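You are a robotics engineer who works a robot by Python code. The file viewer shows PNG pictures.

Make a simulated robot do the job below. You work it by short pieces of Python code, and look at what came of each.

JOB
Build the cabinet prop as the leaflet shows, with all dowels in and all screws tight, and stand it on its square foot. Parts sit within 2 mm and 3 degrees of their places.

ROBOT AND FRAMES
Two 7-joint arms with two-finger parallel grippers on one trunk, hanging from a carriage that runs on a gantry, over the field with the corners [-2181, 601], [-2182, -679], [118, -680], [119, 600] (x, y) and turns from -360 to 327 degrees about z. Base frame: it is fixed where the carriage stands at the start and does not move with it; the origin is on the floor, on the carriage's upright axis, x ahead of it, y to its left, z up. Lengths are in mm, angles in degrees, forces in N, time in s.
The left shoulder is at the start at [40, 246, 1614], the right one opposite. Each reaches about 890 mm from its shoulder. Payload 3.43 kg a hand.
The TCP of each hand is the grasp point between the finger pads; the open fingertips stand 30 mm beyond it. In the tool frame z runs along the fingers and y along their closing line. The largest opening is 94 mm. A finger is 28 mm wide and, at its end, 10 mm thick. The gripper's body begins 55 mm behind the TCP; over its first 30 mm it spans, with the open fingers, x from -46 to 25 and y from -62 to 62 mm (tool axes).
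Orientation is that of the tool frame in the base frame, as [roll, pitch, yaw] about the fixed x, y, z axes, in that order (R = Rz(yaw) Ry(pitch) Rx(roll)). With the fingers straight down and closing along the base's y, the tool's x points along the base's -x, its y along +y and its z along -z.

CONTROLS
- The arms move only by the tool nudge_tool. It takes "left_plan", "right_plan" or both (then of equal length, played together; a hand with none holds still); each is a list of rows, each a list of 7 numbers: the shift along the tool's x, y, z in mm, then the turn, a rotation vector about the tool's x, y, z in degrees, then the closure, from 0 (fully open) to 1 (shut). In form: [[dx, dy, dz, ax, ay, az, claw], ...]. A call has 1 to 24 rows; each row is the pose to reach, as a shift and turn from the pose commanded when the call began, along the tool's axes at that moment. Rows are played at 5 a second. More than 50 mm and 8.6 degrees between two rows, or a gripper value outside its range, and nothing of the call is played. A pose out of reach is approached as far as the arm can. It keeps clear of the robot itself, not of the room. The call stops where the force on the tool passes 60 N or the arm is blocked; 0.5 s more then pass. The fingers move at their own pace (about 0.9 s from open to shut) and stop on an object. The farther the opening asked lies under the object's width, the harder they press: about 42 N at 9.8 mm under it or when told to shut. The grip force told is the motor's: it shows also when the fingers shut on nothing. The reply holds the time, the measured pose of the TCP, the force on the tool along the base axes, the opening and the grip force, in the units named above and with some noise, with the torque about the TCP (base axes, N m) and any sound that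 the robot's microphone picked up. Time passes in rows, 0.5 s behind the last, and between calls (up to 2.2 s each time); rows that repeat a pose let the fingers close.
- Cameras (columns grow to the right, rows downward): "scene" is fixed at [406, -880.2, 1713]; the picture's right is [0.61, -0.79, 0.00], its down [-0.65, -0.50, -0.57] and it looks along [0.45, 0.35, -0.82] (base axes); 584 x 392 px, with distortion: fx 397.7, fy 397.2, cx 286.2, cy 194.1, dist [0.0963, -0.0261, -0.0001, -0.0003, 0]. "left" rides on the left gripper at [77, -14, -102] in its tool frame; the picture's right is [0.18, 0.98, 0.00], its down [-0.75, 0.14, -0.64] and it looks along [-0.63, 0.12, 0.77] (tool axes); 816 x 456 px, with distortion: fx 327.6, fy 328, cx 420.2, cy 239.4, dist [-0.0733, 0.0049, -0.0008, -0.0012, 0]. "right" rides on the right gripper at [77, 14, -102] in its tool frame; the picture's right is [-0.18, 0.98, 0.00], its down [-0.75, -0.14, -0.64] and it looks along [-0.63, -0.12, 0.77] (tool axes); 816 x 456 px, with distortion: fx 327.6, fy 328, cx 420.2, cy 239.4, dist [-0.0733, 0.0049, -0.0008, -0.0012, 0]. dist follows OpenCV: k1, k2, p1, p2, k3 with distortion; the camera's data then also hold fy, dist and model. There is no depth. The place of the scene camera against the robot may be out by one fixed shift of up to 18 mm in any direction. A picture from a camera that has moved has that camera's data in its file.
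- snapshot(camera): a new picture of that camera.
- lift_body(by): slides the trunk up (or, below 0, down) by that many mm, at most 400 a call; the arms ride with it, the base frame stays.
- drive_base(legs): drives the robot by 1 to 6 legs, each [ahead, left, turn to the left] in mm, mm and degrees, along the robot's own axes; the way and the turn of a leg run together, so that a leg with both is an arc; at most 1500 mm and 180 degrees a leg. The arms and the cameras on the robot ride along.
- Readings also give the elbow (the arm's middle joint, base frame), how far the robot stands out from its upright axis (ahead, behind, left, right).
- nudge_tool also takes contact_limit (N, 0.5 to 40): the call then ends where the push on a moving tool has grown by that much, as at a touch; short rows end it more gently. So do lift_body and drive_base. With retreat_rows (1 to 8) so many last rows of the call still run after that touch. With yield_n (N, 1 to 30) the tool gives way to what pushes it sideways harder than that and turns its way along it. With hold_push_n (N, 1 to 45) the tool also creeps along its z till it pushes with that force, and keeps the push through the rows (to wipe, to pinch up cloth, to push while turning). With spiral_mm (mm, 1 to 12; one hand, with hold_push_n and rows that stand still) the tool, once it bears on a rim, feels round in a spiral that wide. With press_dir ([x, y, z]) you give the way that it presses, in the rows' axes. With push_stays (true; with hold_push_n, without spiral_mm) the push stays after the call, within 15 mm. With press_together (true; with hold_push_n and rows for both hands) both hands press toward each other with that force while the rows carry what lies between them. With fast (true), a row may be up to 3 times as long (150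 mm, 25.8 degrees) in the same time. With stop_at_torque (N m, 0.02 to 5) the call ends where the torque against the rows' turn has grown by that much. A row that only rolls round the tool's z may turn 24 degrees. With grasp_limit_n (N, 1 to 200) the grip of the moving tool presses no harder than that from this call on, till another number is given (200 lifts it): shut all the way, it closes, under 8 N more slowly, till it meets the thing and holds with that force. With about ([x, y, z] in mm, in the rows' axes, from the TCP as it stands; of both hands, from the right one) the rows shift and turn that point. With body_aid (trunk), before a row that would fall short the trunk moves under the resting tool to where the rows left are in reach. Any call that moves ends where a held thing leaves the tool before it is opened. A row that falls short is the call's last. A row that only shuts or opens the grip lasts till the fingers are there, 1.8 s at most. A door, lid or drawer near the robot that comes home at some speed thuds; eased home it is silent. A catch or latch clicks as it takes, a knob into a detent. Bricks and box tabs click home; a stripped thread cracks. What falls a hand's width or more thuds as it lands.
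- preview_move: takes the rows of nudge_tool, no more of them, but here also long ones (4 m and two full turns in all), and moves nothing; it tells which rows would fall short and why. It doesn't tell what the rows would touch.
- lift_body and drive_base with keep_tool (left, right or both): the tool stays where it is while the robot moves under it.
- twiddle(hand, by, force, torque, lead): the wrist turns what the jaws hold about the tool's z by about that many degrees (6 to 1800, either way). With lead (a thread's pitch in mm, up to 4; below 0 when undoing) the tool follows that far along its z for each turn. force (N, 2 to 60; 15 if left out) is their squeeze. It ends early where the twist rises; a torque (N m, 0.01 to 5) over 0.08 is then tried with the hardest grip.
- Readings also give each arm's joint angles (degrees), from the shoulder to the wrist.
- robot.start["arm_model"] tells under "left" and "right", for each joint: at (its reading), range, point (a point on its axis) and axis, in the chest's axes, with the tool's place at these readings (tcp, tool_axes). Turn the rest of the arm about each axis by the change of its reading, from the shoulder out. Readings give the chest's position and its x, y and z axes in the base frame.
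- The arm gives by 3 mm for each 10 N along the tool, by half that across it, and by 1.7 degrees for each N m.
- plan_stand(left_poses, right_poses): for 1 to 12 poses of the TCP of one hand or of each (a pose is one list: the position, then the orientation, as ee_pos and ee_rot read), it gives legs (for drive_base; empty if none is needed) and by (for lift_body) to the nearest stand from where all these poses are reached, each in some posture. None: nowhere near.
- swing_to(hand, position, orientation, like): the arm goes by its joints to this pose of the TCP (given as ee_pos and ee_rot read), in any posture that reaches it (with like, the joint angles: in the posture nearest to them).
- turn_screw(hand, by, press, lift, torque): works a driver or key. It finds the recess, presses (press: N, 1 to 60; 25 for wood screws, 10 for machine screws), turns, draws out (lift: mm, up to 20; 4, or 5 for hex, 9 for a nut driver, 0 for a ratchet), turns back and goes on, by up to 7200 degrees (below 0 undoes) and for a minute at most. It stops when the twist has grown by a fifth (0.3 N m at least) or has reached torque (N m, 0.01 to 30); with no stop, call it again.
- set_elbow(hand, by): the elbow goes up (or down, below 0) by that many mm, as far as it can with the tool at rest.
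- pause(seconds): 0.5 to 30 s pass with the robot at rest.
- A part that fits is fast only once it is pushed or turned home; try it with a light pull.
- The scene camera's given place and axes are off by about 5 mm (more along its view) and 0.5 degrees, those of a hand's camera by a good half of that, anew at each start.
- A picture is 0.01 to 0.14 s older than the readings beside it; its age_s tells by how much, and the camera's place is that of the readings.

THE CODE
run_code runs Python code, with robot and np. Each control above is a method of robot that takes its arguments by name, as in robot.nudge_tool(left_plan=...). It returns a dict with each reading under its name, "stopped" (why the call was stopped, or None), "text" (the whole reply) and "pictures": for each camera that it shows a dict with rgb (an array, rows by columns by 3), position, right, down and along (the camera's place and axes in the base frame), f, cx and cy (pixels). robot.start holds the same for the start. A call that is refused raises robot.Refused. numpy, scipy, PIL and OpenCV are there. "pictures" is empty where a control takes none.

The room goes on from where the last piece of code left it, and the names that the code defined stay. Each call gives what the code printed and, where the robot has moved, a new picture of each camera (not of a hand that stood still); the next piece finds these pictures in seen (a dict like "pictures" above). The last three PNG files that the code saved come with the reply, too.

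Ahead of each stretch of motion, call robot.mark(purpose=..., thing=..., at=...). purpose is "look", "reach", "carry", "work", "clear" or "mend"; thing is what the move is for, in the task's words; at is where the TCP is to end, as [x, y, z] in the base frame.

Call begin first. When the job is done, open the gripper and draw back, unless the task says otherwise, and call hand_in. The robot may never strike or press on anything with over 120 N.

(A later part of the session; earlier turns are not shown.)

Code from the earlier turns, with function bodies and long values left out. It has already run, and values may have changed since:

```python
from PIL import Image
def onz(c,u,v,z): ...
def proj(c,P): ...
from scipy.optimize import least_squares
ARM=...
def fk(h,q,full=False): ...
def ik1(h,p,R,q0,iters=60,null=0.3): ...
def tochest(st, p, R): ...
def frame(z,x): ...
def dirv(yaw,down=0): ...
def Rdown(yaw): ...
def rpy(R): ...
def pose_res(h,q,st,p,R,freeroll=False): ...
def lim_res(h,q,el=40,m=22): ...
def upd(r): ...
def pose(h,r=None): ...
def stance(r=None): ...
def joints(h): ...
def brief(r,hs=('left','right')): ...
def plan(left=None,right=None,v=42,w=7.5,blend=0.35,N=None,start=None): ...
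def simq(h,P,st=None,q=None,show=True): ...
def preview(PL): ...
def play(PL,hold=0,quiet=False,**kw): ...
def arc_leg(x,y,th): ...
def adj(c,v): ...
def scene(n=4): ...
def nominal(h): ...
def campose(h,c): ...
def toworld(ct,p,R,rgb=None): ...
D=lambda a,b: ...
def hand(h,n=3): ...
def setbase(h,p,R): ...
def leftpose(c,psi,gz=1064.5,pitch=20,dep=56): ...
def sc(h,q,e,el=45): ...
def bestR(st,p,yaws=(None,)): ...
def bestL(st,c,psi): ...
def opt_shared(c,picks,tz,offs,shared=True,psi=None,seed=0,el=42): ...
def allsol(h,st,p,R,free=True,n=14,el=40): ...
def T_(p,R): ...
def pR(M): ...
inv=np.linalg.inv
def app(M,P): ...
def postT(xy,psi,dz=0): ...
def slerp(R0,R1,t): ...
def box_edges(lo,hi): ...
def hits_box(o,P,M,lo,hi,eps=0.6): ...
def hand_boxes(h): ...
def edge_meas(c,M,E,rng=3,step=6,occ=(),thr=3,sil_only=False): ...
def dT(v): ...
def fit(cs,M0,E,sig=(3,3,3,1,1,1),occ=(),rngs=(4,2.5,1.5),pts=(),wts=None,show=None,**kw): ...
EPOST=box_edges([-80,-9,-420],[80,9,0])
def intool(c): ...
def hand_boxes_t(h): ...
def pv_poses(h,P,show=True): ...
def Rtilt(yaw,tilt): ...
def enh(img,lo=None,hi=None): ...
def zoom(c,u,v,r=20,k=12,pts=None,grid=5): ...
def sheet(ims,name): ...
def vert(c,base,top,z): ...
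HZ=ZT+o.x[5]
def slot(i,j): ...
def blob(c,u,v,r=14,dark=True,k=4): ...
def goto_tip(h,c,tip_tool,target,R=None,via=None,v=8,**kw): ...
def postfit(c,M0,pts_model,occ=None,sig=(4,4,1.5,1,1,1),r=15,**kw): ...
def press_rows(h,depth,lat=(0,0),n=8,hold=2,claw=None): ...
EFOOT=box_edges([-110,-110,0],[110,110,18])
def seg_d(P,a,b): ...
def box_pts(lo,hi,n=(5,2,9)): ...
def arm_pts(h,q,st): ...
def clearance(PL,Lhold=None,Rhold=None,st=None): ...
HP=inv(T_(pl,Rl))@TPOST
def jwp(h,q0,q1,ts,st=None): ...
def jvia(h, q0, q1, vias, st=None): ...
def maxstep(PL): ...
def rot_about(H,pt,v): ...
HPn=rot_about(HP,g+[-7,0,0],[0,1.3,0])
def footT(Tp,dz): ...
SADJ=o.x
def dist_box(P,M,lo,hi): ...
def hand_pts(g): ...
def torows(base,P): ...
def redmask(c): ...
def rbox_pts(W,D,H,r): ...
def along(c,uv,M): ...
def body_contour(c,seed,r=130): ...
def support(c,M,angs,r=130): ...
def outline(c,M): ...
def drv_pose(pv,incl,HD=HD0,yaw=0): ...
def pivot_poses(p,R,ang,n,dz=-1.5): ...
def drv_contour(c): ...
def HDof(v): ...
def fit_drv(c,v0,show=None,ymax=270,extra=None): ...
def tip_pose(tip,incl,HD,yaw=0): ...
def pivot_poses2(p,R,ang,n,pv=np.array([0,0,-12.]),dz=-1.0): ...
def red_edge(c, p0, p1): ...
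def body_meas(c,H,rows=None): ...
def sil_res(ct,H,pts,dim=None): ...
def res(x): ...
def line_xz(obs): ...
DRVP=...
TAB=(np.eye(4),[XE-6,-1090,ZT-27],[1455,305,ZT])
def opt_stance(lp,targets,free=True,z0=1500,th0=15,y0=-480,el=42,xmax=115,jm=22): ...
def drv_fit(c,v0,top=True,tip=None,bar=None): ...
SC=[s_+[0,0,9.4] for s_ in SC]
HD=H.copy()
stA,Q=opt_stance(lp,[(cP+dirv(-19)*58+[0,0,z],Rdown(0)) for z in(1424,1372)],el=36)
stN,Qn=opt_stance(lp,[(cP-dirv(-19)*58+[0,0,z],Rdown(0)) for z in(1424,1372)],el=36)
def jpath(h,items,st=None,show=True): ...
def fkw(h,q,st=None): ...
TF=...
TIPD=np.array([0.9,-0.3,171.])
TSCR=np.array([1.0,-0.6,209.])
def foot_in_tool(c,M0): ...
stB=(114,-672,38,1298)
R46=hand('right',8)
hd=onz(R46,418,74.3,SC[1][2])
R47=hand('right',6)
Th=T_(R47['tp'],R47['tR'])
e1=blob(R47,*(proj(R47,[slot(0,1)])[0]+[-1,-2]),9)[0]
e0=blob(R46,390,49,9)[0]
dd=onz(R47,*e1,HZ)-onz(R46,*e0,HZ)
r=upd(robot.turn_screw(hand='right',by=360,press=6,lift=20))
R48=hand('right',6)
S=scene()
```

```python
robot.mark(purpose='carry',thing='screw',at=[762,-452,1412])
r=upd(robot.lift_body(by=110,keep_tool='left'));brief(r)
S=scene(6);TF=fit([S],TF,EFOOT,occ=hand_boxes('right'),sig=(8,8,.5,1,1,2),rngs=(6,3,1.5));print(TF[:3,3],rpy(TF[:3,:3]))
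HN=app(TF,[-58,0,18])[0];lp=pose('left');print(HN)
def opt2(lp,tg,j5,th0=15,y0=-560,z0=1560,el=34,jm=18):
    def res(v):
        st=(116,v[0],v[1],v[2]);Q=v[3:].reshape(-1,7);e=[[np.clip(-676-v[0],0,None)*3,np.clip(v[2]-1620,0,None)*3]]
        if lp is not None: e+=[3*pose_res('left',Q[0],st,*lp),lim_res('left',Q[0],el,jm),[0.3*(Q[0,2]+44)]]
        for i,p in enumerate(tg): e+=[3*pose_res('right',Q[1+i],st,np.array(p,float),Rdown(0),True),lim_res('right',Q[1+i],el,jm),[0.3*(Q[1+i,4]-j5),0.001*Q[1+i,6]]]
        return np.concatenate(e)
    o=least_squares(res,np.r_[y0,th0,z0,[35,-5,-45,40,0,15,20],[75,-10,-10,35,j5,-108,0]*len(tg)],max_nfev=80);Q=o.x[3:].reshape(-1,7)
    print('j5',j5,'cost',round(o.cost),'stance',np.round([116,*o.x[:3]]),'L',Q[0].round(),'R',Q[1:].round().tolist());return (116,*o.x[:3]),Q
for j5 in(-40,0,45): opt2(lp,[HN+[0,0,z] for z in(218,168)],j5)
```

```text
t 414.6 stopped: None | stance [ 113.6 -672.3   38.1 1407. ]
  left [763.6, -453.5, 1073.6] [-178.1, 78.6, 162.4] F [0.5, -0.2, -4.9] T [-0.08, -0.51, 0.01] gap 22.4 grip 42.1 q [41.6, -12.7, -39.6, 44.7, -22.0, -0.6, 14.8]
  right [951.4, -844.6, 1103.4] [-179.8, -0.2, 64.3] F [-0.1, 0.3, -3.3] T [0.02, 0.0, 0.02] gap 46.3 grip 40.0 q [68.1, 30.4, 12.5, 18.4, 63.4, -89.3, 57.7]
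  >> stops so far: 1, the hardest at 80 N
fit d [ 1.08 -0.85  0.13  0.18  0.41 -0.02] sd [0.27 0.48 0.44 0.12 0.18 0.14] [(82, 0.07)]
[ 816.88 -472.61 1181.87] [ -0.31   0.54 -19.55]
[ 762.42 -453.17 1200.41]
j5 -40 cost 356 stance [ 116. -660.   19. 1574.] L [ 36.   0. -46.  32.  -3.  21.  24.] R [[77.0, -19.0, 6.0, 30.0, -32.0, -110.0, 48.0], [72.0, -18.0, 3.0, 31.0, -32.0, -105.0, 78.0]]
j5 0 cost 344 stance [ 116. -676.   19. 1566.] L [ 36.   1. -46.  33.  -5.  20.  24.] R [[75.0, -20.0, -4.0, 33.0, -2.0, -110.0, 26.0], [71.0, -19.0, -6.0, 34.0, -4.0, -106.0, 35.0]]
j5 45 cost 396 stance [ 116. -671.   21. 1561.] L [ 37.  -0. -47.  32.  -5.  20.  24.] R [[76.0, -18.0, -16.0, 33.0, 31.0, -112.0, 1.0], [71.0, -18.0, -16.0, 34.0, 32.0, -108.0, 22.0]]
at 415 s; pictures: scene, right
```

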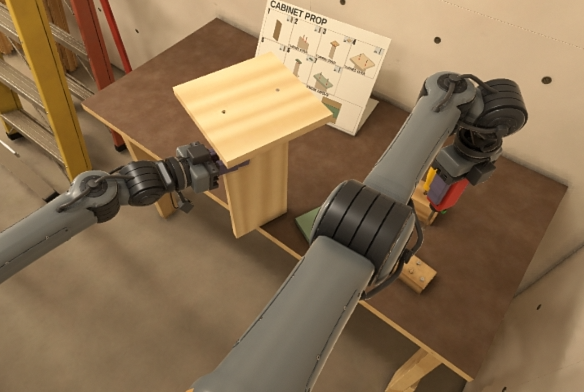

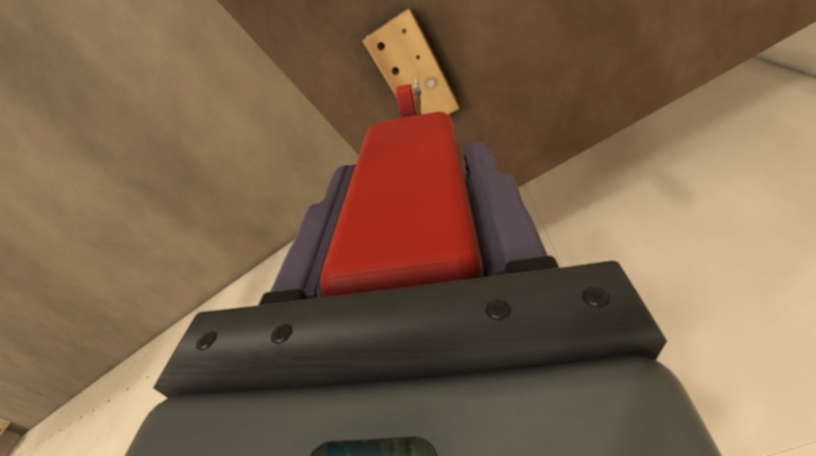

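```python
r=upd(robot.drive_base(legs=[arc_leg(114,-670,19.5)],keep_tool='left'));brief(r)
r=upd(robot.lift_body(by=1566-stance()[3],keep_tool='left'));brief(r)
S=scene(6);TF=fit([S],TF,EFOOT,occ=hand_boxes('right'),sig=(8,8,.5,1,1,2),rngs=(6,3,1.5));print(TF[:3,3],rpy(TF[:3,:3]));HN=app(TF,[-58,0,18])[0]
RA=Rdown(-35);pT=HN+[0,0,15]-RA@TSCR;qN,e=ik1('right',*tochest(stance(),pT,RA),[76,-20,-4,33,0,-110,70],null=0);print(pT,qN.round(),e)
QV=[[62,22,12,34,35,-95,64],[68,8,4,36,10,-103,68],[76,-9,-2,33,3,-109,72]]
J=[fkw('right',q) for q in QV];print([(j[0].round().tolist(),j[1][:,2].round(2).tolist()) for j in J])
PL=plan(right=J+[(pT,RA)],v=32,w=5);pv=preview(PL);maxstep(PL)
cl=[round(dist_box(app(T_(pp,RR),np.vstack([app(HD,DRVP),[TSCR]])),TF,[-110,-110,0],[110,110,18])) for pp,RR,cc in PL['right']];print(cl)
```

```text
t 417.8 stopped: None | stance [ 115.4 -670.2   19.1 1407.4]
  left [764.3, -454.7, 1074.0] [-177.8, 77.3, 162.7] F [-1.0, 1.0, -4.8] T [0.09, -0.14, 0.03] gap 22.4 grip 42.2 q [27.6, 6.6, -28.9, 73.4, -18.7, -12.3, 20.0]
  right [850.7, -1102.0, 1103.0] [-179.7, -0.2, 45.8] F [0.6, 0.1, -3.1] T [-0.01, 0.01, 0.05] gap 46.3 grip 40.1 q [68.1, 30.4, 12.5, 18.4, 63.4, -89.3, 57.7]
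  >> stops so far: 1, the hardest at 80 N
t 420.7 stopped: None | stance [ 116.  -670.    19.1 1563.6]
  left [764.5, -455.1, 1074.3] [-177.9, 78.4, 162.5] F [1.9, -0.3, -7.5] T [-0.08, -0.66, 0.0] gap 22.4 grip 42.1 q [34.9, -1.9, -33.6, 31.5, -13.2, 18.7, 11.3]
  right [852.6, -1100.3, 1261.2] [-179.7, -0.2, 45.8] F [-0.1, -0.6, -2.5] T [-0.01, 0.01, 0.01] gap 46.3 grip 40.4 q [68.2, 30.3, 12.4, 18.3, 63.7, -89.3, 57.5]
  >> stops so far: 1, the hardest at 80 N
fit d [ 1.73 -0.08  0.09  0.06  0.21 -0.01] sd [0.28 0.48 0.44 0.12 0.18 0.15] [(84, 0.07)]
[ 818.48 -473.26 1181.94] [ -0.25   0.75 -19.57]
[ 765.25 -453.92 1424.7 ] [  76.  -20.   -5.   33.    2. -110.   73.] 9.166337304103702e-05
[([908.0, -990.0, 1273.0], [0.08, 0.05, -1.0]), ([912.0, -771.0, 1335.0], [0.02, 0.06, -1.0]), ([841.0, -563.0, 1412.0], [-0.01, 0.02, -1.0])]
preview: every row is in reach
{'right': (np.float64(31.5), np.float64(4.9), 27)}
[453, 439, 421, 402, 383, 362, 339, 313, 286, 258, 231, 204, 178, 154, 133, 106, 78, 51, 28, 5, 0, 1, 7, 9, 12, 14, 15]
at 421 s; pictures: scene, right
```

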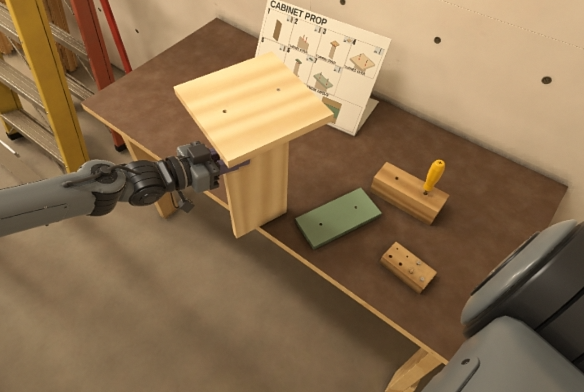

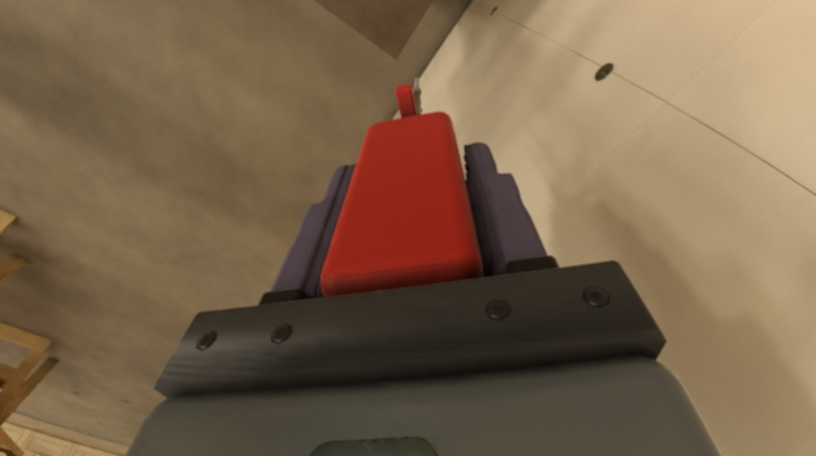

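```python
import inspect
g=globals()
np.set_printoptions(precision=2,suppress=True,linewidth=150)
print(HP,HPn,TF,HD,DRVP.shape,TAB,sep='\n')
```

```text
[[  -0.23   -0.     -0.97 -125.13]
 [   0.      1.     -0.     -2.21]
 [   0.97   -0.     -0.23   25.46]
 [   0.      0.      0.      1.  ]]
[[  -0.21   -0.     -0.98 -124.37]
 [   0.      1.     -0.      0.27]
 [   0.98   -0.     -0.21   28.33]
 [   0.      0.      0.      1.  ]]
[[   0.94    0.33    0.01  818.48]
 [  -0.33    0.94   -0.   -473.26]
 [  -0.01   -0.      1.   1181.94]
 [   0.      0.      0.      1.  ]]
[[ -1.     0.    -0.     0.51]
 [  0.     1.     0.    -0.25]
 [  0.     0.    -1.   -46.74]
 [  0.     0.     0.     1.  ]]
(60, 3)
(array([[1., 0., 0., 0.],
       [0., 1., 0., 0.],
       [0., 0., 1., 0.],
       [0., 0., 0., 1.]]), [794.0, -1090, 732.5], [1455, 305, 759.5])
at 421 s; pictures: none, as the robot has not moved
```

```python
print(pose('right'),joints('right'),stance(),HN,TSCR,EFOOT[0][:2],EFOOT[-1][:2])
RA=Rdown(-35);pT=HN+[0,0,15]-RA@TSCR
SCRP=np.array([[1,0,z] for z in np.linspace(40,211,12)])
def chk(PL,h='right'):
    out=[]
    for p,R,c in PL[h]:
        X=app(T_(p,R),np.vstack([SCRP,app(HD,DRVP)]))
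        out.append((int(X[:,2].min()),int(dist_box(X,TF,[-110,-110,0],[110,110,18]))))
    print(out)
for QV in ([[70,22,12,34,35,-95,64],[78,8,4,36,10,-103,68],[80,-9,-2,33,3,-109,72]],[[68,22,12,32,35,-95,64],[75,8,4,34,10,-103,68],[79,-9,-2,33,3,-109,72]]):
    W=[fkw('right',q) for q in QV]
    for p,R in W: print(p.round(),R[:,2].round(2),(p+R@TSCR).round())
    PL=plan(right=W+[(pT,RA)],v=40,w=7)
    print(len(PL['right']),maxstep(PL));chk(PL);simq('right',PL['right'])
```

```text
(array([  852.6, -1100.3,  1261.2]), array([[ 0.7 ,  0.72, -0.  ],
       [ 0.72, -0.7 ,  0.01],
       [ 0.  , -0.01, -1.  ]])) [ 68.2  30.3  12.4  18.3  63.7 -89.3  57.5] (116.0, -670.0, 19.1, 1563.6) [ 764.09 -453.84 1200.7 ] [  1.   -0.6 209. ] (array([-110., -110.,    0.]), array([ 110., -110.,    0.])) (array([110., 110.,   0.]), array([110., 110.,  18.]))
[ 940. -979. 1360.] [ 0.21  0.1  -0.97] [ 983. -957. 1157.]
[ 939. -762. 1457.] [ 0.18  0.11 -0.98] [ 976. -737. 1252.]
[ 849. -560. 1460.] [ 0.06  0.04 -1.  ] [ 860. -551. 1251.]
{'right': (np.float64(38.5), np.float64(6.7), 22)}
22 None
[(1055, 451), (1071, 431), (1093, 407), (1114, 384), (1136, 361), (1157, 336), (1175, 309), (1191, 276), (1206, 242), (1222, 210), (1234, 179), (1243, 146), (1248, 114), (1249, 82), (1249, 57), (1249, 50), (1247, 47), (1242, 42), (1233, 33), (1223, 23), (1216, 15), (1213, 13)]
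right rows 22 err 6.9 min margins [ 74.   1. 136.   1.  22.  18. 114.] end q [ 93. -22.  -1.   3.  18. -97.  58.]
[ 928. -980. 1325.] [ 0.14  0.09 -0.99] [ 958. -960. 1119.]
[ 930. -764. 1407.] [ 0.1   0.09 -0.99] [ 949. -745. 1199.]
[ 847. -561. 1448.] [ 0.04  0.04 -1.  ] [ 855. -553. 1239.]
{'right': (np.float64(39.8), np.float64(7.0), 21)}
21 None
[(1054, 450), (1065, 429), (1079, 402), (1094, 375), (1110, 346), (1125, 315), (1140, 282), (1154, 252), (1168, 218), (1181, 182), (1193, 145), (1203, 108), (1211, 71), (1218, 37), (1225, 26), (1230, 31), (1231, 32), (1227, 27), (1220, 20), (1215, 14), (1213, 13)]
right rows 21 err 6.9 min margins [ 76.   1. 135.   1.  22.  18. 114.] end q [ 93. -22.  -1.   3.  18. -97.  58.]
at 421 s; pictures: none, as the robot has not moved
```

```python
QV=[[68,22,12,33,35,-95,64],[76,8,4,35,10,-103,68],[79,-9,-2,33,3,-109,72]]
W=[fkw('right',q) for q in QV]
PL=plan(right=W+[(pT,RA)],v=40,w=7);chk(PL);preview(PL)
clearance(PL,Rhold=SCRP)
print(stA,stN,Qn,qN)
```

```text
[(1054, 451), (1065, 431), (1081, 405), (1096, 381), (1113, 355), (1129, 326), (1145, 297), (1161, 269), (1176, 237), (1190, 203), (1203, 169), (1213, 134), (1220, 100), (1225, 65), (1228, 37), (1231, 32), (1233, 33), (1232, 32), (1226, 27), (1220, 20), (1215, 14), (1213, 13)]
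preview: every row is in reach
clearance hand-hand, hand-arm [(579, 548), (569, 542), (558, 535), (537, 529), (513, 524), (485, 516), (455, 508), (426, 499), (398, 491), (372, 465), (345, 438), (317, 410), (289, 379), (259, 346), (232, 314), (207, 283), (185, 253), (166, 221), (147, 188), (120, 155), (100, 131), (94, 123)]
(115, np.float64(-518.251441398135), np.float64(17.54073233639941), np.float64(1547.7313831832844)) (115, np.float64(-676.0282154408134), np.float64(19.83115656727595), np.float64(1558.6212812313272)) [[  37.74    1.58  -51.06   32.81   -2.3    19.95   29.06]
 [  76.89  -19.58   -2.97   32.81   -4.19 -110.43    0.32]
 [  72.27  -18.83   -1.4    32.94  -15.22 -106.61    0.4 ]] [  76.29  -19.75   -5.38   33.21    1.87 -110.33   72.78]
at 421 s; pictures: scene
```

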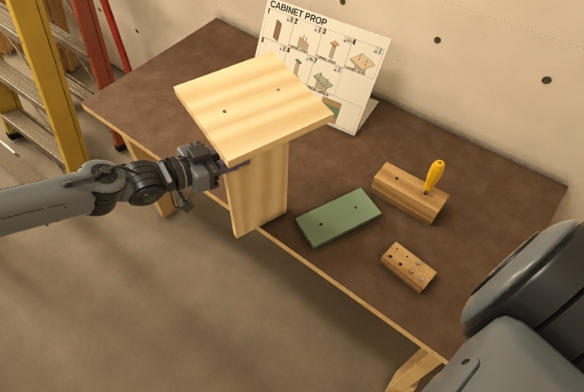

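```python
robot.mark(purpose='carry',thing='second screw on the driver to the foot',at=[float(x) for x in pT])
r=play(PL,hold=1);print(joints('right'))
R49=hand('right');S=scene()
Image.fromarray(np.asarray(R49['rgb']).astype(np.uint8)).save('a.png')
```

```text
t 425.5 stopped: None | stance [ 117.3 -669.9   19.1 1566.2]
  right [762.1, -453.4, 1422.3] [179.9, 0.1, 144.8] F [0.3, 0.0, -2.8] T [0.04, -0.01, 0.02] gap 46.3 grip 40.3 q [83.8, -22.6, -13.2, 18.2, 41.7, -106.1, 38.0]
  >> right joints allow a turn about the tool's z of: [130.0, -30.0]
  >> stops so far: 1, the hardest at 80 N
[  83.8  -22.6  -13.2   18.2   41.7 -106.1   38. ]
at 426 s; pictures: scene, right, a.png
```

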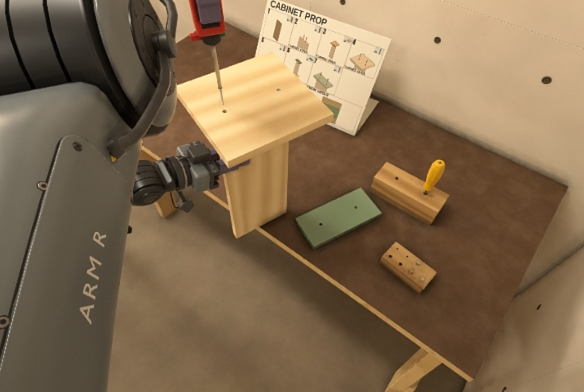

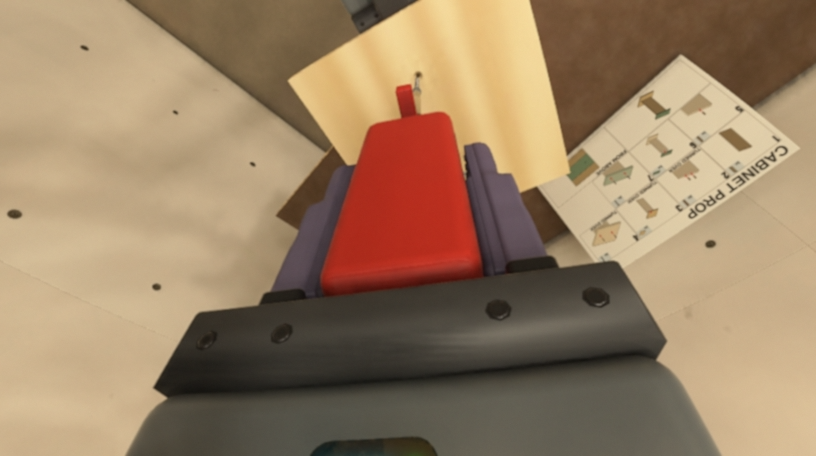

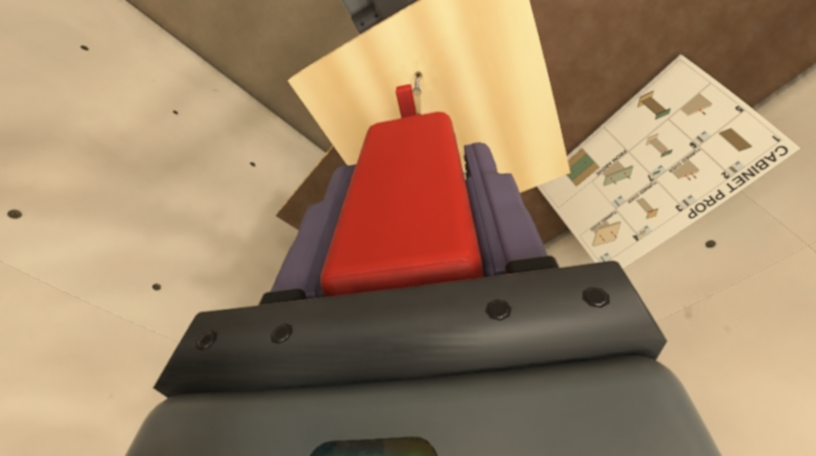

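```python
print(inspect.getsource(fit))
c=R49;Th=T_(c['tp'],c['tR'])
Mf=foot_in_tool(c,TF);TFn=Th@Mf;print(TFn[:3,3],rpy(TFn[:3,:3]))
hn=app(TFn,[-58,0,18])[0];tipw=app(Th,TSCR)[0];print('hole',hn,'tip',tipw)
uv=proj(c,np.array([hn,tipw]));print(uv)
b,d=blob(c,*uv[0],6);print(b,d,onz(c,*b,hn[2]))
Sa=adj(S,SADJ) if 'SADJ' in globals() and False else S
uvs=proj(S,np.array([hn,tipw]));print(uvs)
sheet([zoom(c,*uv[0],20,14,uv),zoom(S,*uvs[0],20,14,uvs)],'a.png')
```

```text
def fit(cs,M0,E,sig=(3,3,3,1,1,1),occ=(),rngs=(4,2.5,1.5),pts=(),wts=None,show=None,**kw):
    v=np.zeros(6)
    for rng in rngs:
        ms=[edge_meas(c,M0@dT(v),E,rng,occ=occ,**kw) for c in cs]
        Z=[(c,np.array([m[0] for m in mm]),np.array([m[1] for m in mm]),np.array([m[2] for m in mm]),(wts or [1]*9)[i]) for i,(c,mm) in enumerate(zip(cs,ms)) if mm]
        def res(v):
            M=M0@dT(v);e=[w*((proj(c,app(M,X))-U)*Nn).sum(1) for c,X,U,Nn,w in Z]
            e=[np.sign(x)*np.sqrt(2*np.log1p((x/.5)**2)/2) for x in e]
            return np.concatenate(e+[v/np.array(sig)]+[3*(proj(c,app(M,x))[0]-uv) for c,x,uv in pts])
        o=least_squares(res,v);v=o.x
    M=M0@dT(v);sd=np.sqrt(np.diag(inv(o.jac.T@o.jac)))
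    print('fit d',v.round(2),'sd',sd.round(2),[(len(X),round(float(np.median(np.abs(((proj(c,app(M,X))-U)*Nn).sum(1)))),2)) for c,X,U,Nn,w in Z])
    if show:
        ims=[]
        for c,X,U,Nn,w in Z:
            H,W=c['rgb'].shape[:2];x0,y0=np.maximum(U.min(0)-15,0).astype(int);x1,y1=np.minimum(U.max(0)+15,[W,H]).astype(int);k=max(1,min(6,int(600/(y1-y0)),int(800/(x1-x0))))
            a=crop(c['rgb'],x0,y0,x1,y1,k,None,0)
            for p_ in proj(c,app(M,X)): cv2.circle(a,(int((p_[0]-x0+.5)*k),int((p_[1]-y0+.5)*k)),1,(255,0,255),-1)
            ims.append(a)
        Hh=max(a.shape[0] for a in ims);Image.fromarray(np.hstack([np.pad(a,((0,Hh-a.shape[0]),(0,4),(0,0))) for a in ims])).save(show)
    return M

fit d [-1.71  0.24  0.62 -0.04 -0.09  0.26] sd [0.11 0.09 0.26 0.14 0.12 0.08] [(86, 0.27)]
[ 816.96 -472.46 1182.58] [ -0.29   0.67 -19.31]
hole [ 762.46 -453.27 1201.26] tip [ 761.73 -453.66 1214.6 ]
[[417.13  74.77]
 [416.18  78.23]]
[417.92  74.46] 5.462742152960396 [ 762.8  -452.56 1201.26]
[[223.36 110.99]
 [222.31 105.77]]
at 426 s; pictures: a.png
```

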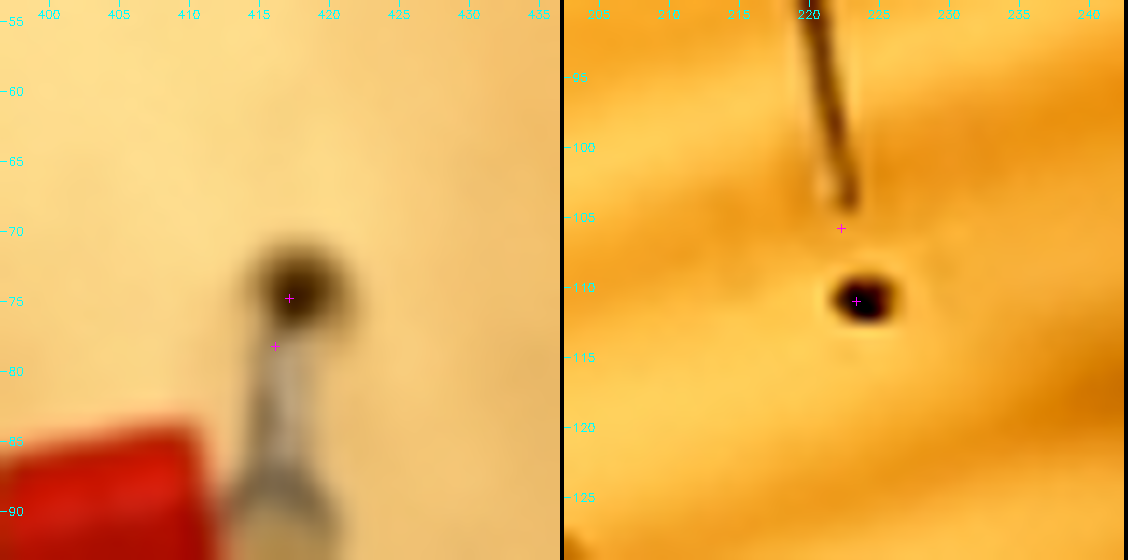

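```python
HN=np.array([762.7,-452.7,1201.0])
robot.mark(purpose='carry',thing='second screw to the near hole of the foot',at=[float(x) for x in HN+[0,0,212]])
r=goto_tip('right',R49,TSCR,HN+[0,0,3],v=5,hold=1)
R50=hand('right');S=scene();c=R50;Th=T_(c['tp'],c['tR'])
TFn=Th@foot_in_tool(c,TFn);hn=app(TFn,[-58,0,18])[0];tipw=app(Th,TSCR)[0];print('hole',hn,'tip',tipw)
uv=proj(c,np.array([hn,tipw]));uvs=proj(S,np.array([hn,tipw]))
sheet([zoom(c,*uv[0],20,14,uv),zoom(S,*uvs[0],20,14,uvs)],'a.png')
```

```text
t 426.9 stopped: None | stance [ 117.4 -669.9   19.1 1566.2]
  right [763.2, -453.6, 1413.8] [179.8, 0.1, 144.8] F [-0.3, 0.1, -1.7] T [0.03, 0.01, 0.01] gap 46.3 grip 40.2 q [83.2, -22.5, -12.0, 17.7, 40.0, -104.5, 39.4]
  >> right joints allow a turn about the tool's z of: [130.0, -30.0]
  >> stops so far: 1, the hardest at 80 N
fit d [-0.68  0.71  0.38 -0.07 -0.03 -0.01] sd [0.1  0.09 0.24 0.14 0.12 0.07] [(88, 0.26)]
hole [ 762.06 -452.34 1201.62] tip [ 763.98 -452.69 1205.28]
at 427 s; pictures: scene, right, a.png
```

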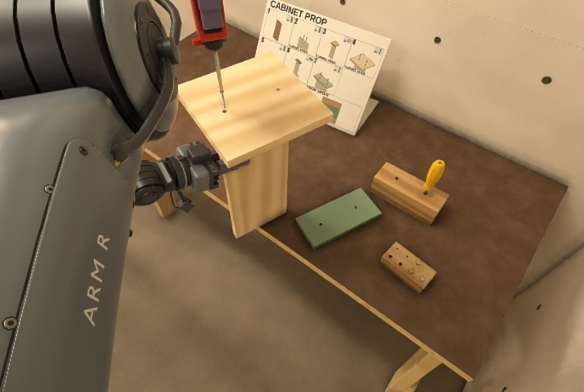

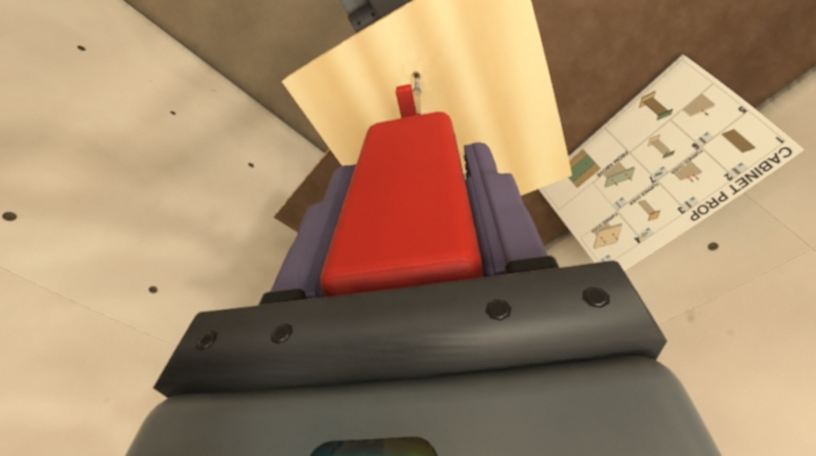

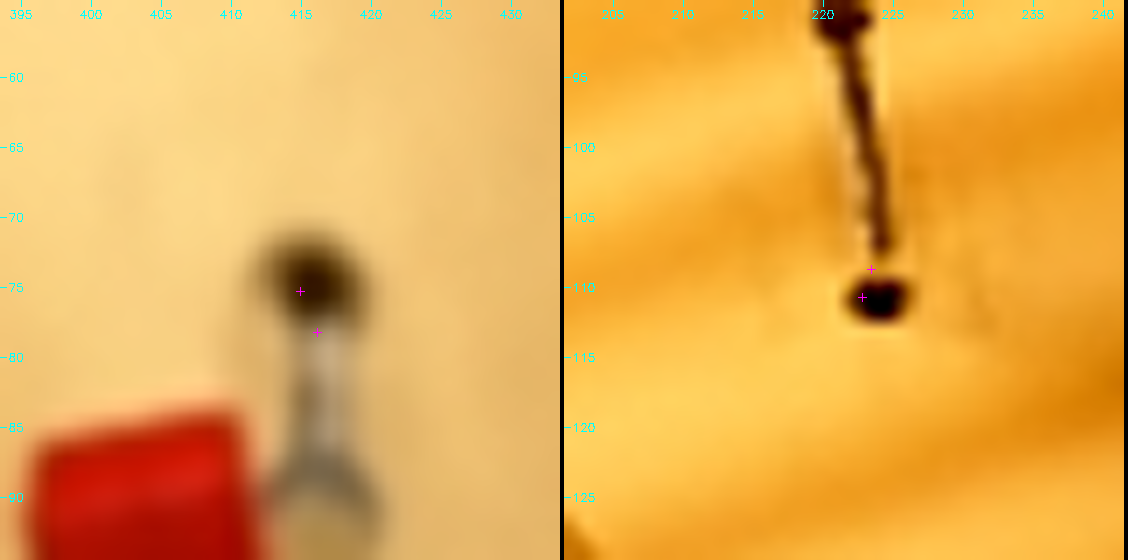

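```python
r=robot.preview_move(right_plan=[[0,0,d,0,0,0,1] for d in (10,25,40,55,65)]);print(r['text'])
if 'every row is in reach' in r['text']:
    robot.mark(purpose='work',thing='second screw of the foot',at=[762.5,-452.5,1367.5])
    r=upd(robot.turn_screw(hand='right',by=7200,press=34,lift=12));print(r['text'])
```

```text
every row is in reach
time_s: 453.7
left_ee_pos: [764.5, -454.6, 1073.4]
left_ee_rot: [-177.6, 77.3, 162.9]
left_contact_force: [-0.2, -0.1, -7.5]
left_ft_torque: [0.05, -0.28, 0.02]
left_finger_gap: 22.4
left_grip_force: 42.3
left_joint angles: [34.2, -1.6, -32.1, 33.4, -14.4, 16.0, 10.3]
left_elbow: [280.3, -377.6, 1301.5]
right_ee_pos: [762.4, -454.6, 1369.7]
right_ee_rot: [179.3, 0.6, 147.0]
right_contact_force: [0.7, 0.7, -3.0]
right_ft_torque: [0.04, -0.1, 0.02]
right_finger_gap: 46.3
right_grip_force: 40.4
right_joint angles: [77.8, -22.7, -13.8, 20.6, 45.0, -101.8, 33.1]
right_elbow: [481.0, -655.7, 1528.9]
trunk travel left (down, up): [-718.0, 63.0]
robot x, y, heading: [118.2, -670.3, 19.1]
stands out: [733.0, 94.0, 312.0, 321.0]
chest position: [117.3, -669.9, 1566.2]
chest axes: [[0.9427, 0.3336, -0.0007], [-0.3336, 0.9427, 0.0], [0.0006, 0.0003, 1.0]]
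heard: click
stops so far: 1, the hardest at 80 N
turned: 0.0
stopped: the twist has grown
at 454 s; pictures: scene, right
```

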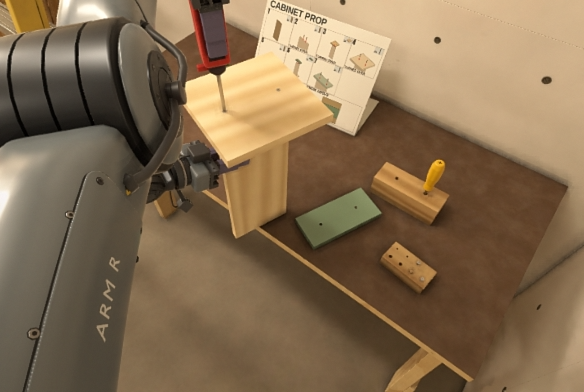

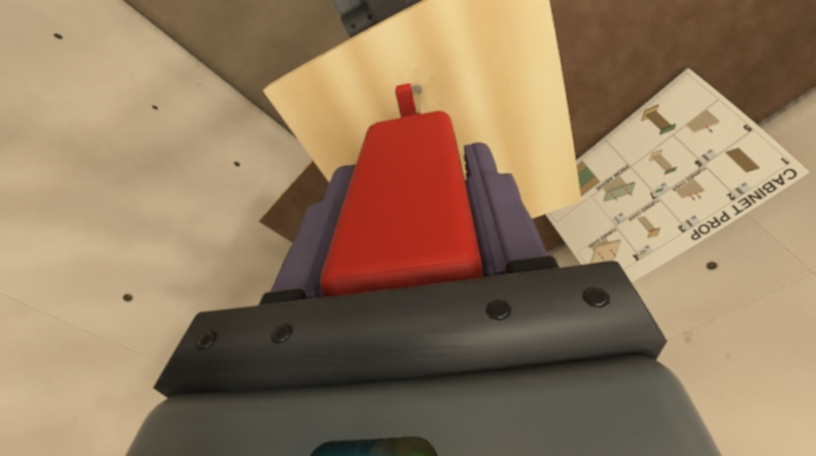

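```python
R51=hand('right');L14=hand('left');S=scene()
Th=T_(R51['tp'],R51['tR']);TF=Th@foot_in_tool(R51,TFn);print('foot by right cam',TF[:3,3],rpy(TF[:3,:3]))
occ=hand_boxes('left')+hand_boxes('right')
EALL=list(EPOST)+list(EFOOT)
print(EPOST[0][:2],EPOST[-1][:2])
occ2=occ+[(TF,[-110,-110,0],[110,110,18])]
Mp=fit([L14,S],TF,EPOST,occ=occ2,sig=(3,3,2,1,1,1),show='a.png');print('post',Mp[:3,3],rpy(Mp[:3,:3]))
Tl=T_(L14['tp'],L14['tR']);print(inv(Tl)@Mp);print('tcp in post',app(inv(Mp),L14['tp']))
print(app(Mp,[[-80,0,-420],[0,0,-420],[80,0,-420]]))
r=upd(robot.pause(seconds=0.5));brief(r)
Image.fromarray(np.asarray(L14['rgb']).astype(np.uint8)).save('b.png')
```

```text
fit d [-0.11 -0.64 -0.21  0.01  0.06 -0.25] sd [0.08 0.08 0.18 0.14 0.11 0.06] [(74, 0.07)]
foot by right cam [ 816.24 -472.13 1182.77] [ -0.36   0.7  -19.56]
(array([ -80.,   -9., -420.]), array([  80.,   -9., -420.])) (array([  80.,    9., -420.]), array([80.,  9.,  0.]))
fit d [ 2.63  0.73 -1.34 -0.14  0.53  0.  ] sd [0.47 0.21 1.03 0.07 0.14 0.03] [(72, 0.1), (36, 0.09)]
post [ 818.95 -472.32 1181.39] [ -0.5    1.23 -19.56]
[[  -0.2     0.     -0.98 -117.89]
 [  -0.      1.      0.      0.15]
 [   0.98    0.     -0.2    32.3 ]
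 [   0.      0.      0.      1.  ]]
tcp in post [[ -55.11   -0.21 -109.11]]
[[ 733.81 -445.99  763.23]
 [ 809.18 -472.77  761.51]
 [ 884.54 -499.55  759.78]]
t 454.2 stopped: None | stance [ 117.3 -669.9   19.1 1566.2]
  left [764.3, -454.5, 1073.3] [-177.6, 77.3, 162.9] F [-1.6, 0.4, -6.2] T [0.03, -0.26, -0.02] gap 22.4 grip 41.8 q [34.2, -1.6, -32.1, 33.3, -14.4, 16.1, 10.3]
  right [762.4, -454.6, 1369.5] [179.3, 0.6, 147.0] F [0.1, -0.1, -2.7] T [0.04, -0.09, -0.02] gap 46.3 grip 40.4 q [77.7, -22.7, -13.7, 20.6, 45.0, -101.8, 33.1]
  >> stops so far: 1, the hardest at 80 N
at 454 s; pictures: scene, a.png, b.png
```

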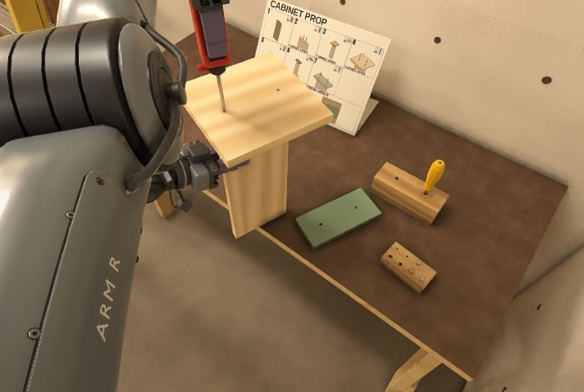

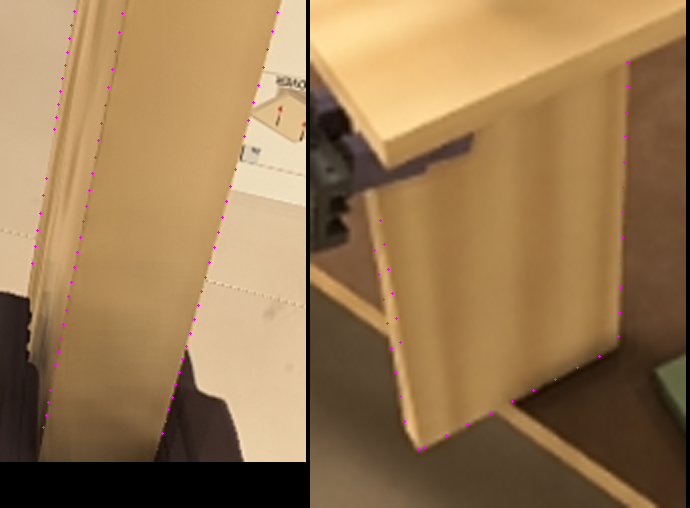

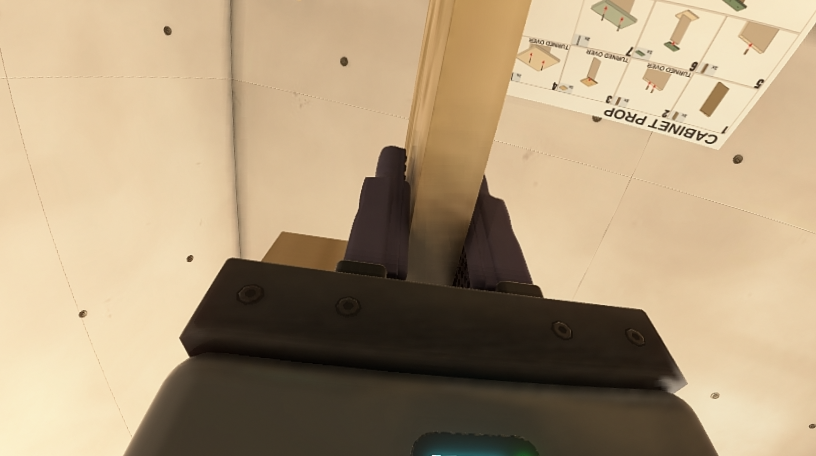

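```python
print(ARM['left']['rng'].T, ARM['right']['rng'].T)
for q in ([66,5,-5,35,35,-101,45],[30,15,0,72,25,-100,50],[-15,15,0,112,20,-98,50],[0,12,0,100,20,-100,50]):
    p,R,pts,ax=fk('right',np.array(q,float),True);pw,Rw=fkw('right',q)
    print(q,'chest',p.round(),R[:,2].round(2),'elbow',pts[3].round(),'wrist',pts[5].round(),'world',pw.round(),'phase2',fkw('right',q,(118,-680,-65,1320))[0].round())
# flip study
ph=np.array([792.,-463.,1090.]);Rh=frame(dirv(-19.56),[0,0,-1])
q,e=ik1('left',*tochest(stance(),ph,Rh),joints('left'));print('deep grip',q.round(),e)
for st in ((117,-670,19.1,1566),(117,-670,19.1,1450),(117,-620,0,1400),(117,-600,-20,1380),(117,-560,-30,1350),(117,-620,-40,1350)):
    for psi in (0,-20):
        tcp=np.array([930,-330,887.])-26*dirv(psi);Rs=frame(dirv(psi),[0,0,1])
        o=[]
        for j7 in (-165,165):
            q0=np.array([25,0,-20,45,0,15,j7],float);qq,e=ik1('left',*tochest(st,tcp,Rs),q0,iters=80);o.append((qq.round().tolist(),round(e,1)))
        print(st,psi,o)
```

```text
[[ -66.  -23. -147.    2.  -84. -115. -172.]
 [ 170.  147.  147.  144.   84.  115.  172.]] [[ -66.  -23. -147.    2.  -84. -115. -172.]
 [ 170.  147.  147.  144.   84.  115.  172.]]
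[66, 5, -5, 35, 35, -101, 45] chest [ 712. -330. -259.] [ 0.03 -0.01 -1.  ] elbow [ 361. -273. -109.] wrist [ 706. -329.  -69.] world [ 898. -749. 1307.] phase2 [  120. -1465.  1061.]
[30, 15, 0, 72, 25, -100, 50] chest [ 585. -432. -401.] [ 0.05 -0.16 -0.99] elbow [ 231. -334. -268.] wrist [ 577. -402. -213.] world [ 812. -887. 1166.] phase2 [  -26. -1393.   919.]
[-15, 15, 0, 112, 20, -98, 50] chest [ 343. -371. -495.] [-0.   -0.2  -0.98] elbow [ -14. -334. -324.] wrist [ 344. -333. -309.] world [ 563. -909. 1072.] phase2 [  -74. -1148.   825.]
[0, 12, 0, 100, 20, -100, 50] chest [ 430. -365. -483.] [ 0.01 -0.15 -0.99] elbow [  71. -317. -331.] wrist [ 428. -336. -295.] world [ 643. -874. 1083.] phase2 [  -31. -1224.   837.]
deep grip [ 46. -11. -44.   4.   0.  43.  23.] 16.533234464975873
(117, -670, 19.1, 1566) 0 [([36.0, -5.0, -23.0, 18.0, 0.0, 21.0, -171.0], np.float64(213.0)), ([36.0, -6.0, -5.0, 18.0, -7.0, 20.0, 171.0], np.float64(213.1))]
(117, -670, 19.1, 1566) -20 [([40.0, 2.0, -51.0, 18.0, -0.0, 26.0, -151.0], np.float64(224.6)), ([39.0, 2.0, -14.0, 18.0, -16.0, 19.0, 171.0], np.float64(233.4))]
(117, -670, 19.1, 1450) 0 [([41.0, -5.0, -23.0, 18.0, -0.0, 22.0, -171.0], np.float64(142.7)), ([41.0, -7.0, -4.0, 18.0, -8.0, 21.0, 171.0], np.float64(143.2))]
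(117, -670, 19.1, 1450) -20 [([45.0, 2.0, -53.0, 18.0, -0.0, 28.0, -146.0], np.float64(156.5)), ([43.0, 2.0, -11.0, 18.0, -21.0, 19.0, 171.0], np.float64(169.9))]
(117, -620, 0, 1400) 0 [([39.0, 4.0, -7.0, 18.0, 3.0, 31.0, -171.0], np.float64(52.6)), ([38.0, 4.0, 10.0, 18.0, -9.0, 30.0, 171.0], np.float64(56.0))]
(117, -620, 0, 1400) -20 [([41.0, 14.0, -35.0, 18.0, 0.0, 37.0, -149.0], np.float64(66.9)), ([39.0, 14.0, 2.0, 18.0, -26.0, 27.0, 171.0], np.float64(90.6))]
(117, -600, -20, 1380) 0 [([25.0, 19.0, -10.0, 30.0, 23.0, 27.0, -146.0], np.float64(0.0)), ([30.0, 10.0, 51.0, 25.0, -32.0, 25.0, 146.0], np.float64(0.0))]
(117, -600, -20, 1380) -20 [([36.0, 25.0, -17.0, 8.0, -0.0, 50.0, -150.0], np.float64(2.2)), ([29.0, 26.0, 18.0, 18.0, -33.0, 36.0, 171.0], np.float64(24.7))]
(117, -560, -30, 1350) 0 [([6.0, 24.0, -2.0, 57.0, 27.0, 13.0, -146.0], np.float64(0.0)), ([23.0, -1.0, 69.0, 55.0, -34.0, 9.0, 147.0], np.float64(0.0))]
(117, -560, -30, 1350) -20 [([5.0, 32.0, 2.0, 52.0, 5.0, 29.0, -146.0], np.float64(0.0)), ([22.0, 16.0, 68.0, 36.0, -55.0, 5.0, 146.0], np.float64(0.0))]
(117, -620, -40, 1350) 0 [([-9.0, 27.0, 19.0, 61.0, 21.0, 17.0, -144.0], np.float64(0.0)), ([21.0, 7.0, 91.0, 55.0, -46.0, 3.0, 146.0], np.float64(0.0))]
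(117, -620, -40, 1350) -20 [([-11.0, 36.0, 17.0, 51.0, 6.0, 35.0, -138.0], np.float64(0.0)), ([12.0, 28.0, 81.0, 28.0, -62.0, 9.0, 148.0], np.float64(0.0))]
at 454 s; pictures: none, as the robot has not moved
```

```python
QP=[-18,4,0,115,15,-97,55]
p,R=pose('right')
W=[(p+[0,0,40],R)]+[fkw('right',q) for q in ([72,-6,-8,33,40,-104,42],[58,6,-3,44,32,-101,46],[20,8,0,82,22,-100,50],QP)]
for w in W: print(w[0].round(),w[1][:,2].round(2))
PL=plan(right=W,v=44,w=7.5);print(len(PL['right']));maxstep(PL)
SCRP=np.array([[1,0,z] for z in np.linspace(40,171,10)]);chk(PL);preview(PL);clearance(PL,Rhold=SCRP)
print(fkw('right',QP,(118,-680,-65,1320))[0].round(),fk('right',np.array(QP,float))[0])
```

```text
[ 762. -455. 1410.] [ 0.02  0.   -1.  ]
[ 863. -612. 1366.] [ 0.04  0.08 -1.  ]
[ 886. -762. 1270.] [ 0.04  0.01 -1.  ]
[ 746. -819. 1120.] [ 0.07 -0.05 -1.  ]
[ 520. -835. 1059.] [ 0.02 -0.03 -1.  ]
21
{'right': (np.float64(43.4), np.float64(4.8), 21)}
[(1204, 3), (1225, 24), (1219, 18), (1209, 9), (1199, 0), (1185, 0), (1165, 27), (1142, 65), (1119, 85), (1090, 112), (1058, 135), (1027, 155), (997, 176), (968, 196), (946, 216), (929, 236), (917, 255), (905, 274), (894, 293), (885, 311), (882, 318)]
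preview: every row is in reach
clearance hand-hand, hand-arm [(91, 119), (115, 143), (130, 167), (144, 194), (154, 225), (171, 255), (193, 284), (218, 312), (248, 343), (274, 351), (286, 338), (263, 318), (245, 300), (234, 286), (232, 278), (239, 275), (253, 278), (268, 286), (285, 297), (302, 301), (308, 302)]
[   -5. -1097.   813.] [ 326.13 -288.01 -507.25]
at 454 s; pictures: scene
```

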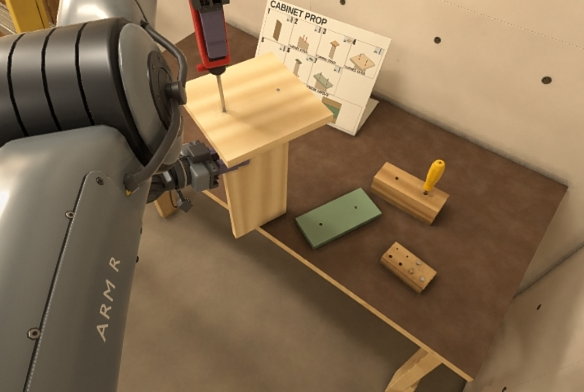

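```python
p,R=pose('right')
W=[(p+[0,0,45],R)]+[fkw('right',q) for q in ([76,-5,-8,35,40,-108,42],[60,7,-3,47,32,-104,46],[20,8,0,82,22,-100,50],QP)]
for w in W: print(w[0].round(),w[1][:,2].round(2))
PL=plan(right=W,v=44,w=7.5);print(len(PL['right']));maxstep(PL);chk(PL);preview(PL)
print([ (a[0]-p).round().tolist() for a in PL['right'][:4]])
```

```text
[ 762. -455. 1414.] [ 0.02  0.   -1.  ]
[ 869. -614. 1425.] [ 0.07  0.13 -0.99]
[ 894. -764. 1312.] [ 0.08  0.04 -1.  ]
[ 746. -819. 1120.] [ 0.07 -0.05 -1.  ]
[ 520. -835. 1059.] [ 0.02 -0.03 -1.  ]
22
{'right': (np.float64(43.7), np.float64(5.0), 22)}
[(1205, 3), (1233, 31), (1241, 40), (1244, 43), (1246, 46), (1240, 40), (1223, 28), (1198, 54), (1172, 93), (1141, 114), (1106, 129), (1072, 144), (1038, 161), (1004, 180), (974, 198), (948, 216), (929, 236), (917, 255), (906, 274), (894, 293), (885, 311), (882, 318)]
preview: every row is in reach
[[0.0, 0.0, 12.0], [6.0, -9.0, 40.0], [30.0, -45.0, 48.0], [54.0, -81.0, 51.0]]
at 454 s; pictures: scene
```

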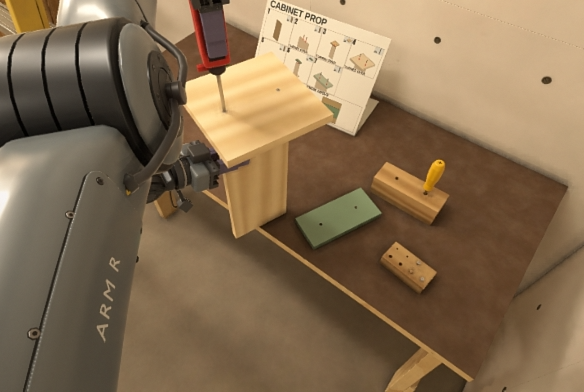

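```python
robot.mark(purpose='clear',thing='driver away from the foot',at=[float(x) for x in W[-1][0]])
r=play(PL);S=scene()
uvs=proj(S,app(TF,[[-58,0,18],[58,0,18]]))
sheet([zoom(S,*uvs[0],14,16),zoom(S,*uvs[1],14,16)],'a.png')
brief(r)
```

```text
t 459.0 stopped: None | stance [ 117.4 -669.7   19.1 1566.4]
  right [516.9, -833.3, 1060.3] [-179.3, 2.0, 130.0] F [0.7, 0.8, -3.0] T [0.03, -0.02, -0.01] gap 46.3 grip 40.4 q [-11.0, 19.1, -20.6, 111.6, 67.2, -102.6, 27.1]
  >> right joints allow a turn about the tool's z of: [150.0, -260.0]
  >> stops so far: 1, the hardest at 80 N
t 459.0 stopped: None | stance [ 117.4 -669.7   19.1 1566.4]
  left [764.0, -454.1, 1073.1] [-177.5, 77.3, 163.0] F [-1.3, 0.6, -3.0] T [0.0, -0.06, -0.01] gap 22.4 grip 42.0 q [34.1, -1.6, -32.1, 33.3, -14.4, 16.2, 10.3]
  right [516.9, -833.3, 1060.3] [-179.3, 2.0, 130.0] F [0.7, 0.8, -3.0] T [0.03, -0.02, -0.01] gap 46.3 grip 40.4 q [-11.0, 19.1, -20.6, 111.6, 67.2, -102.6, 27.1]
  >> right joints allow a turn about the tool's z of: [150.0, -260.0]
  >> stops so far: 1, the hardest at 80 N
at 459 s; pictures: scene, right, a.png
```

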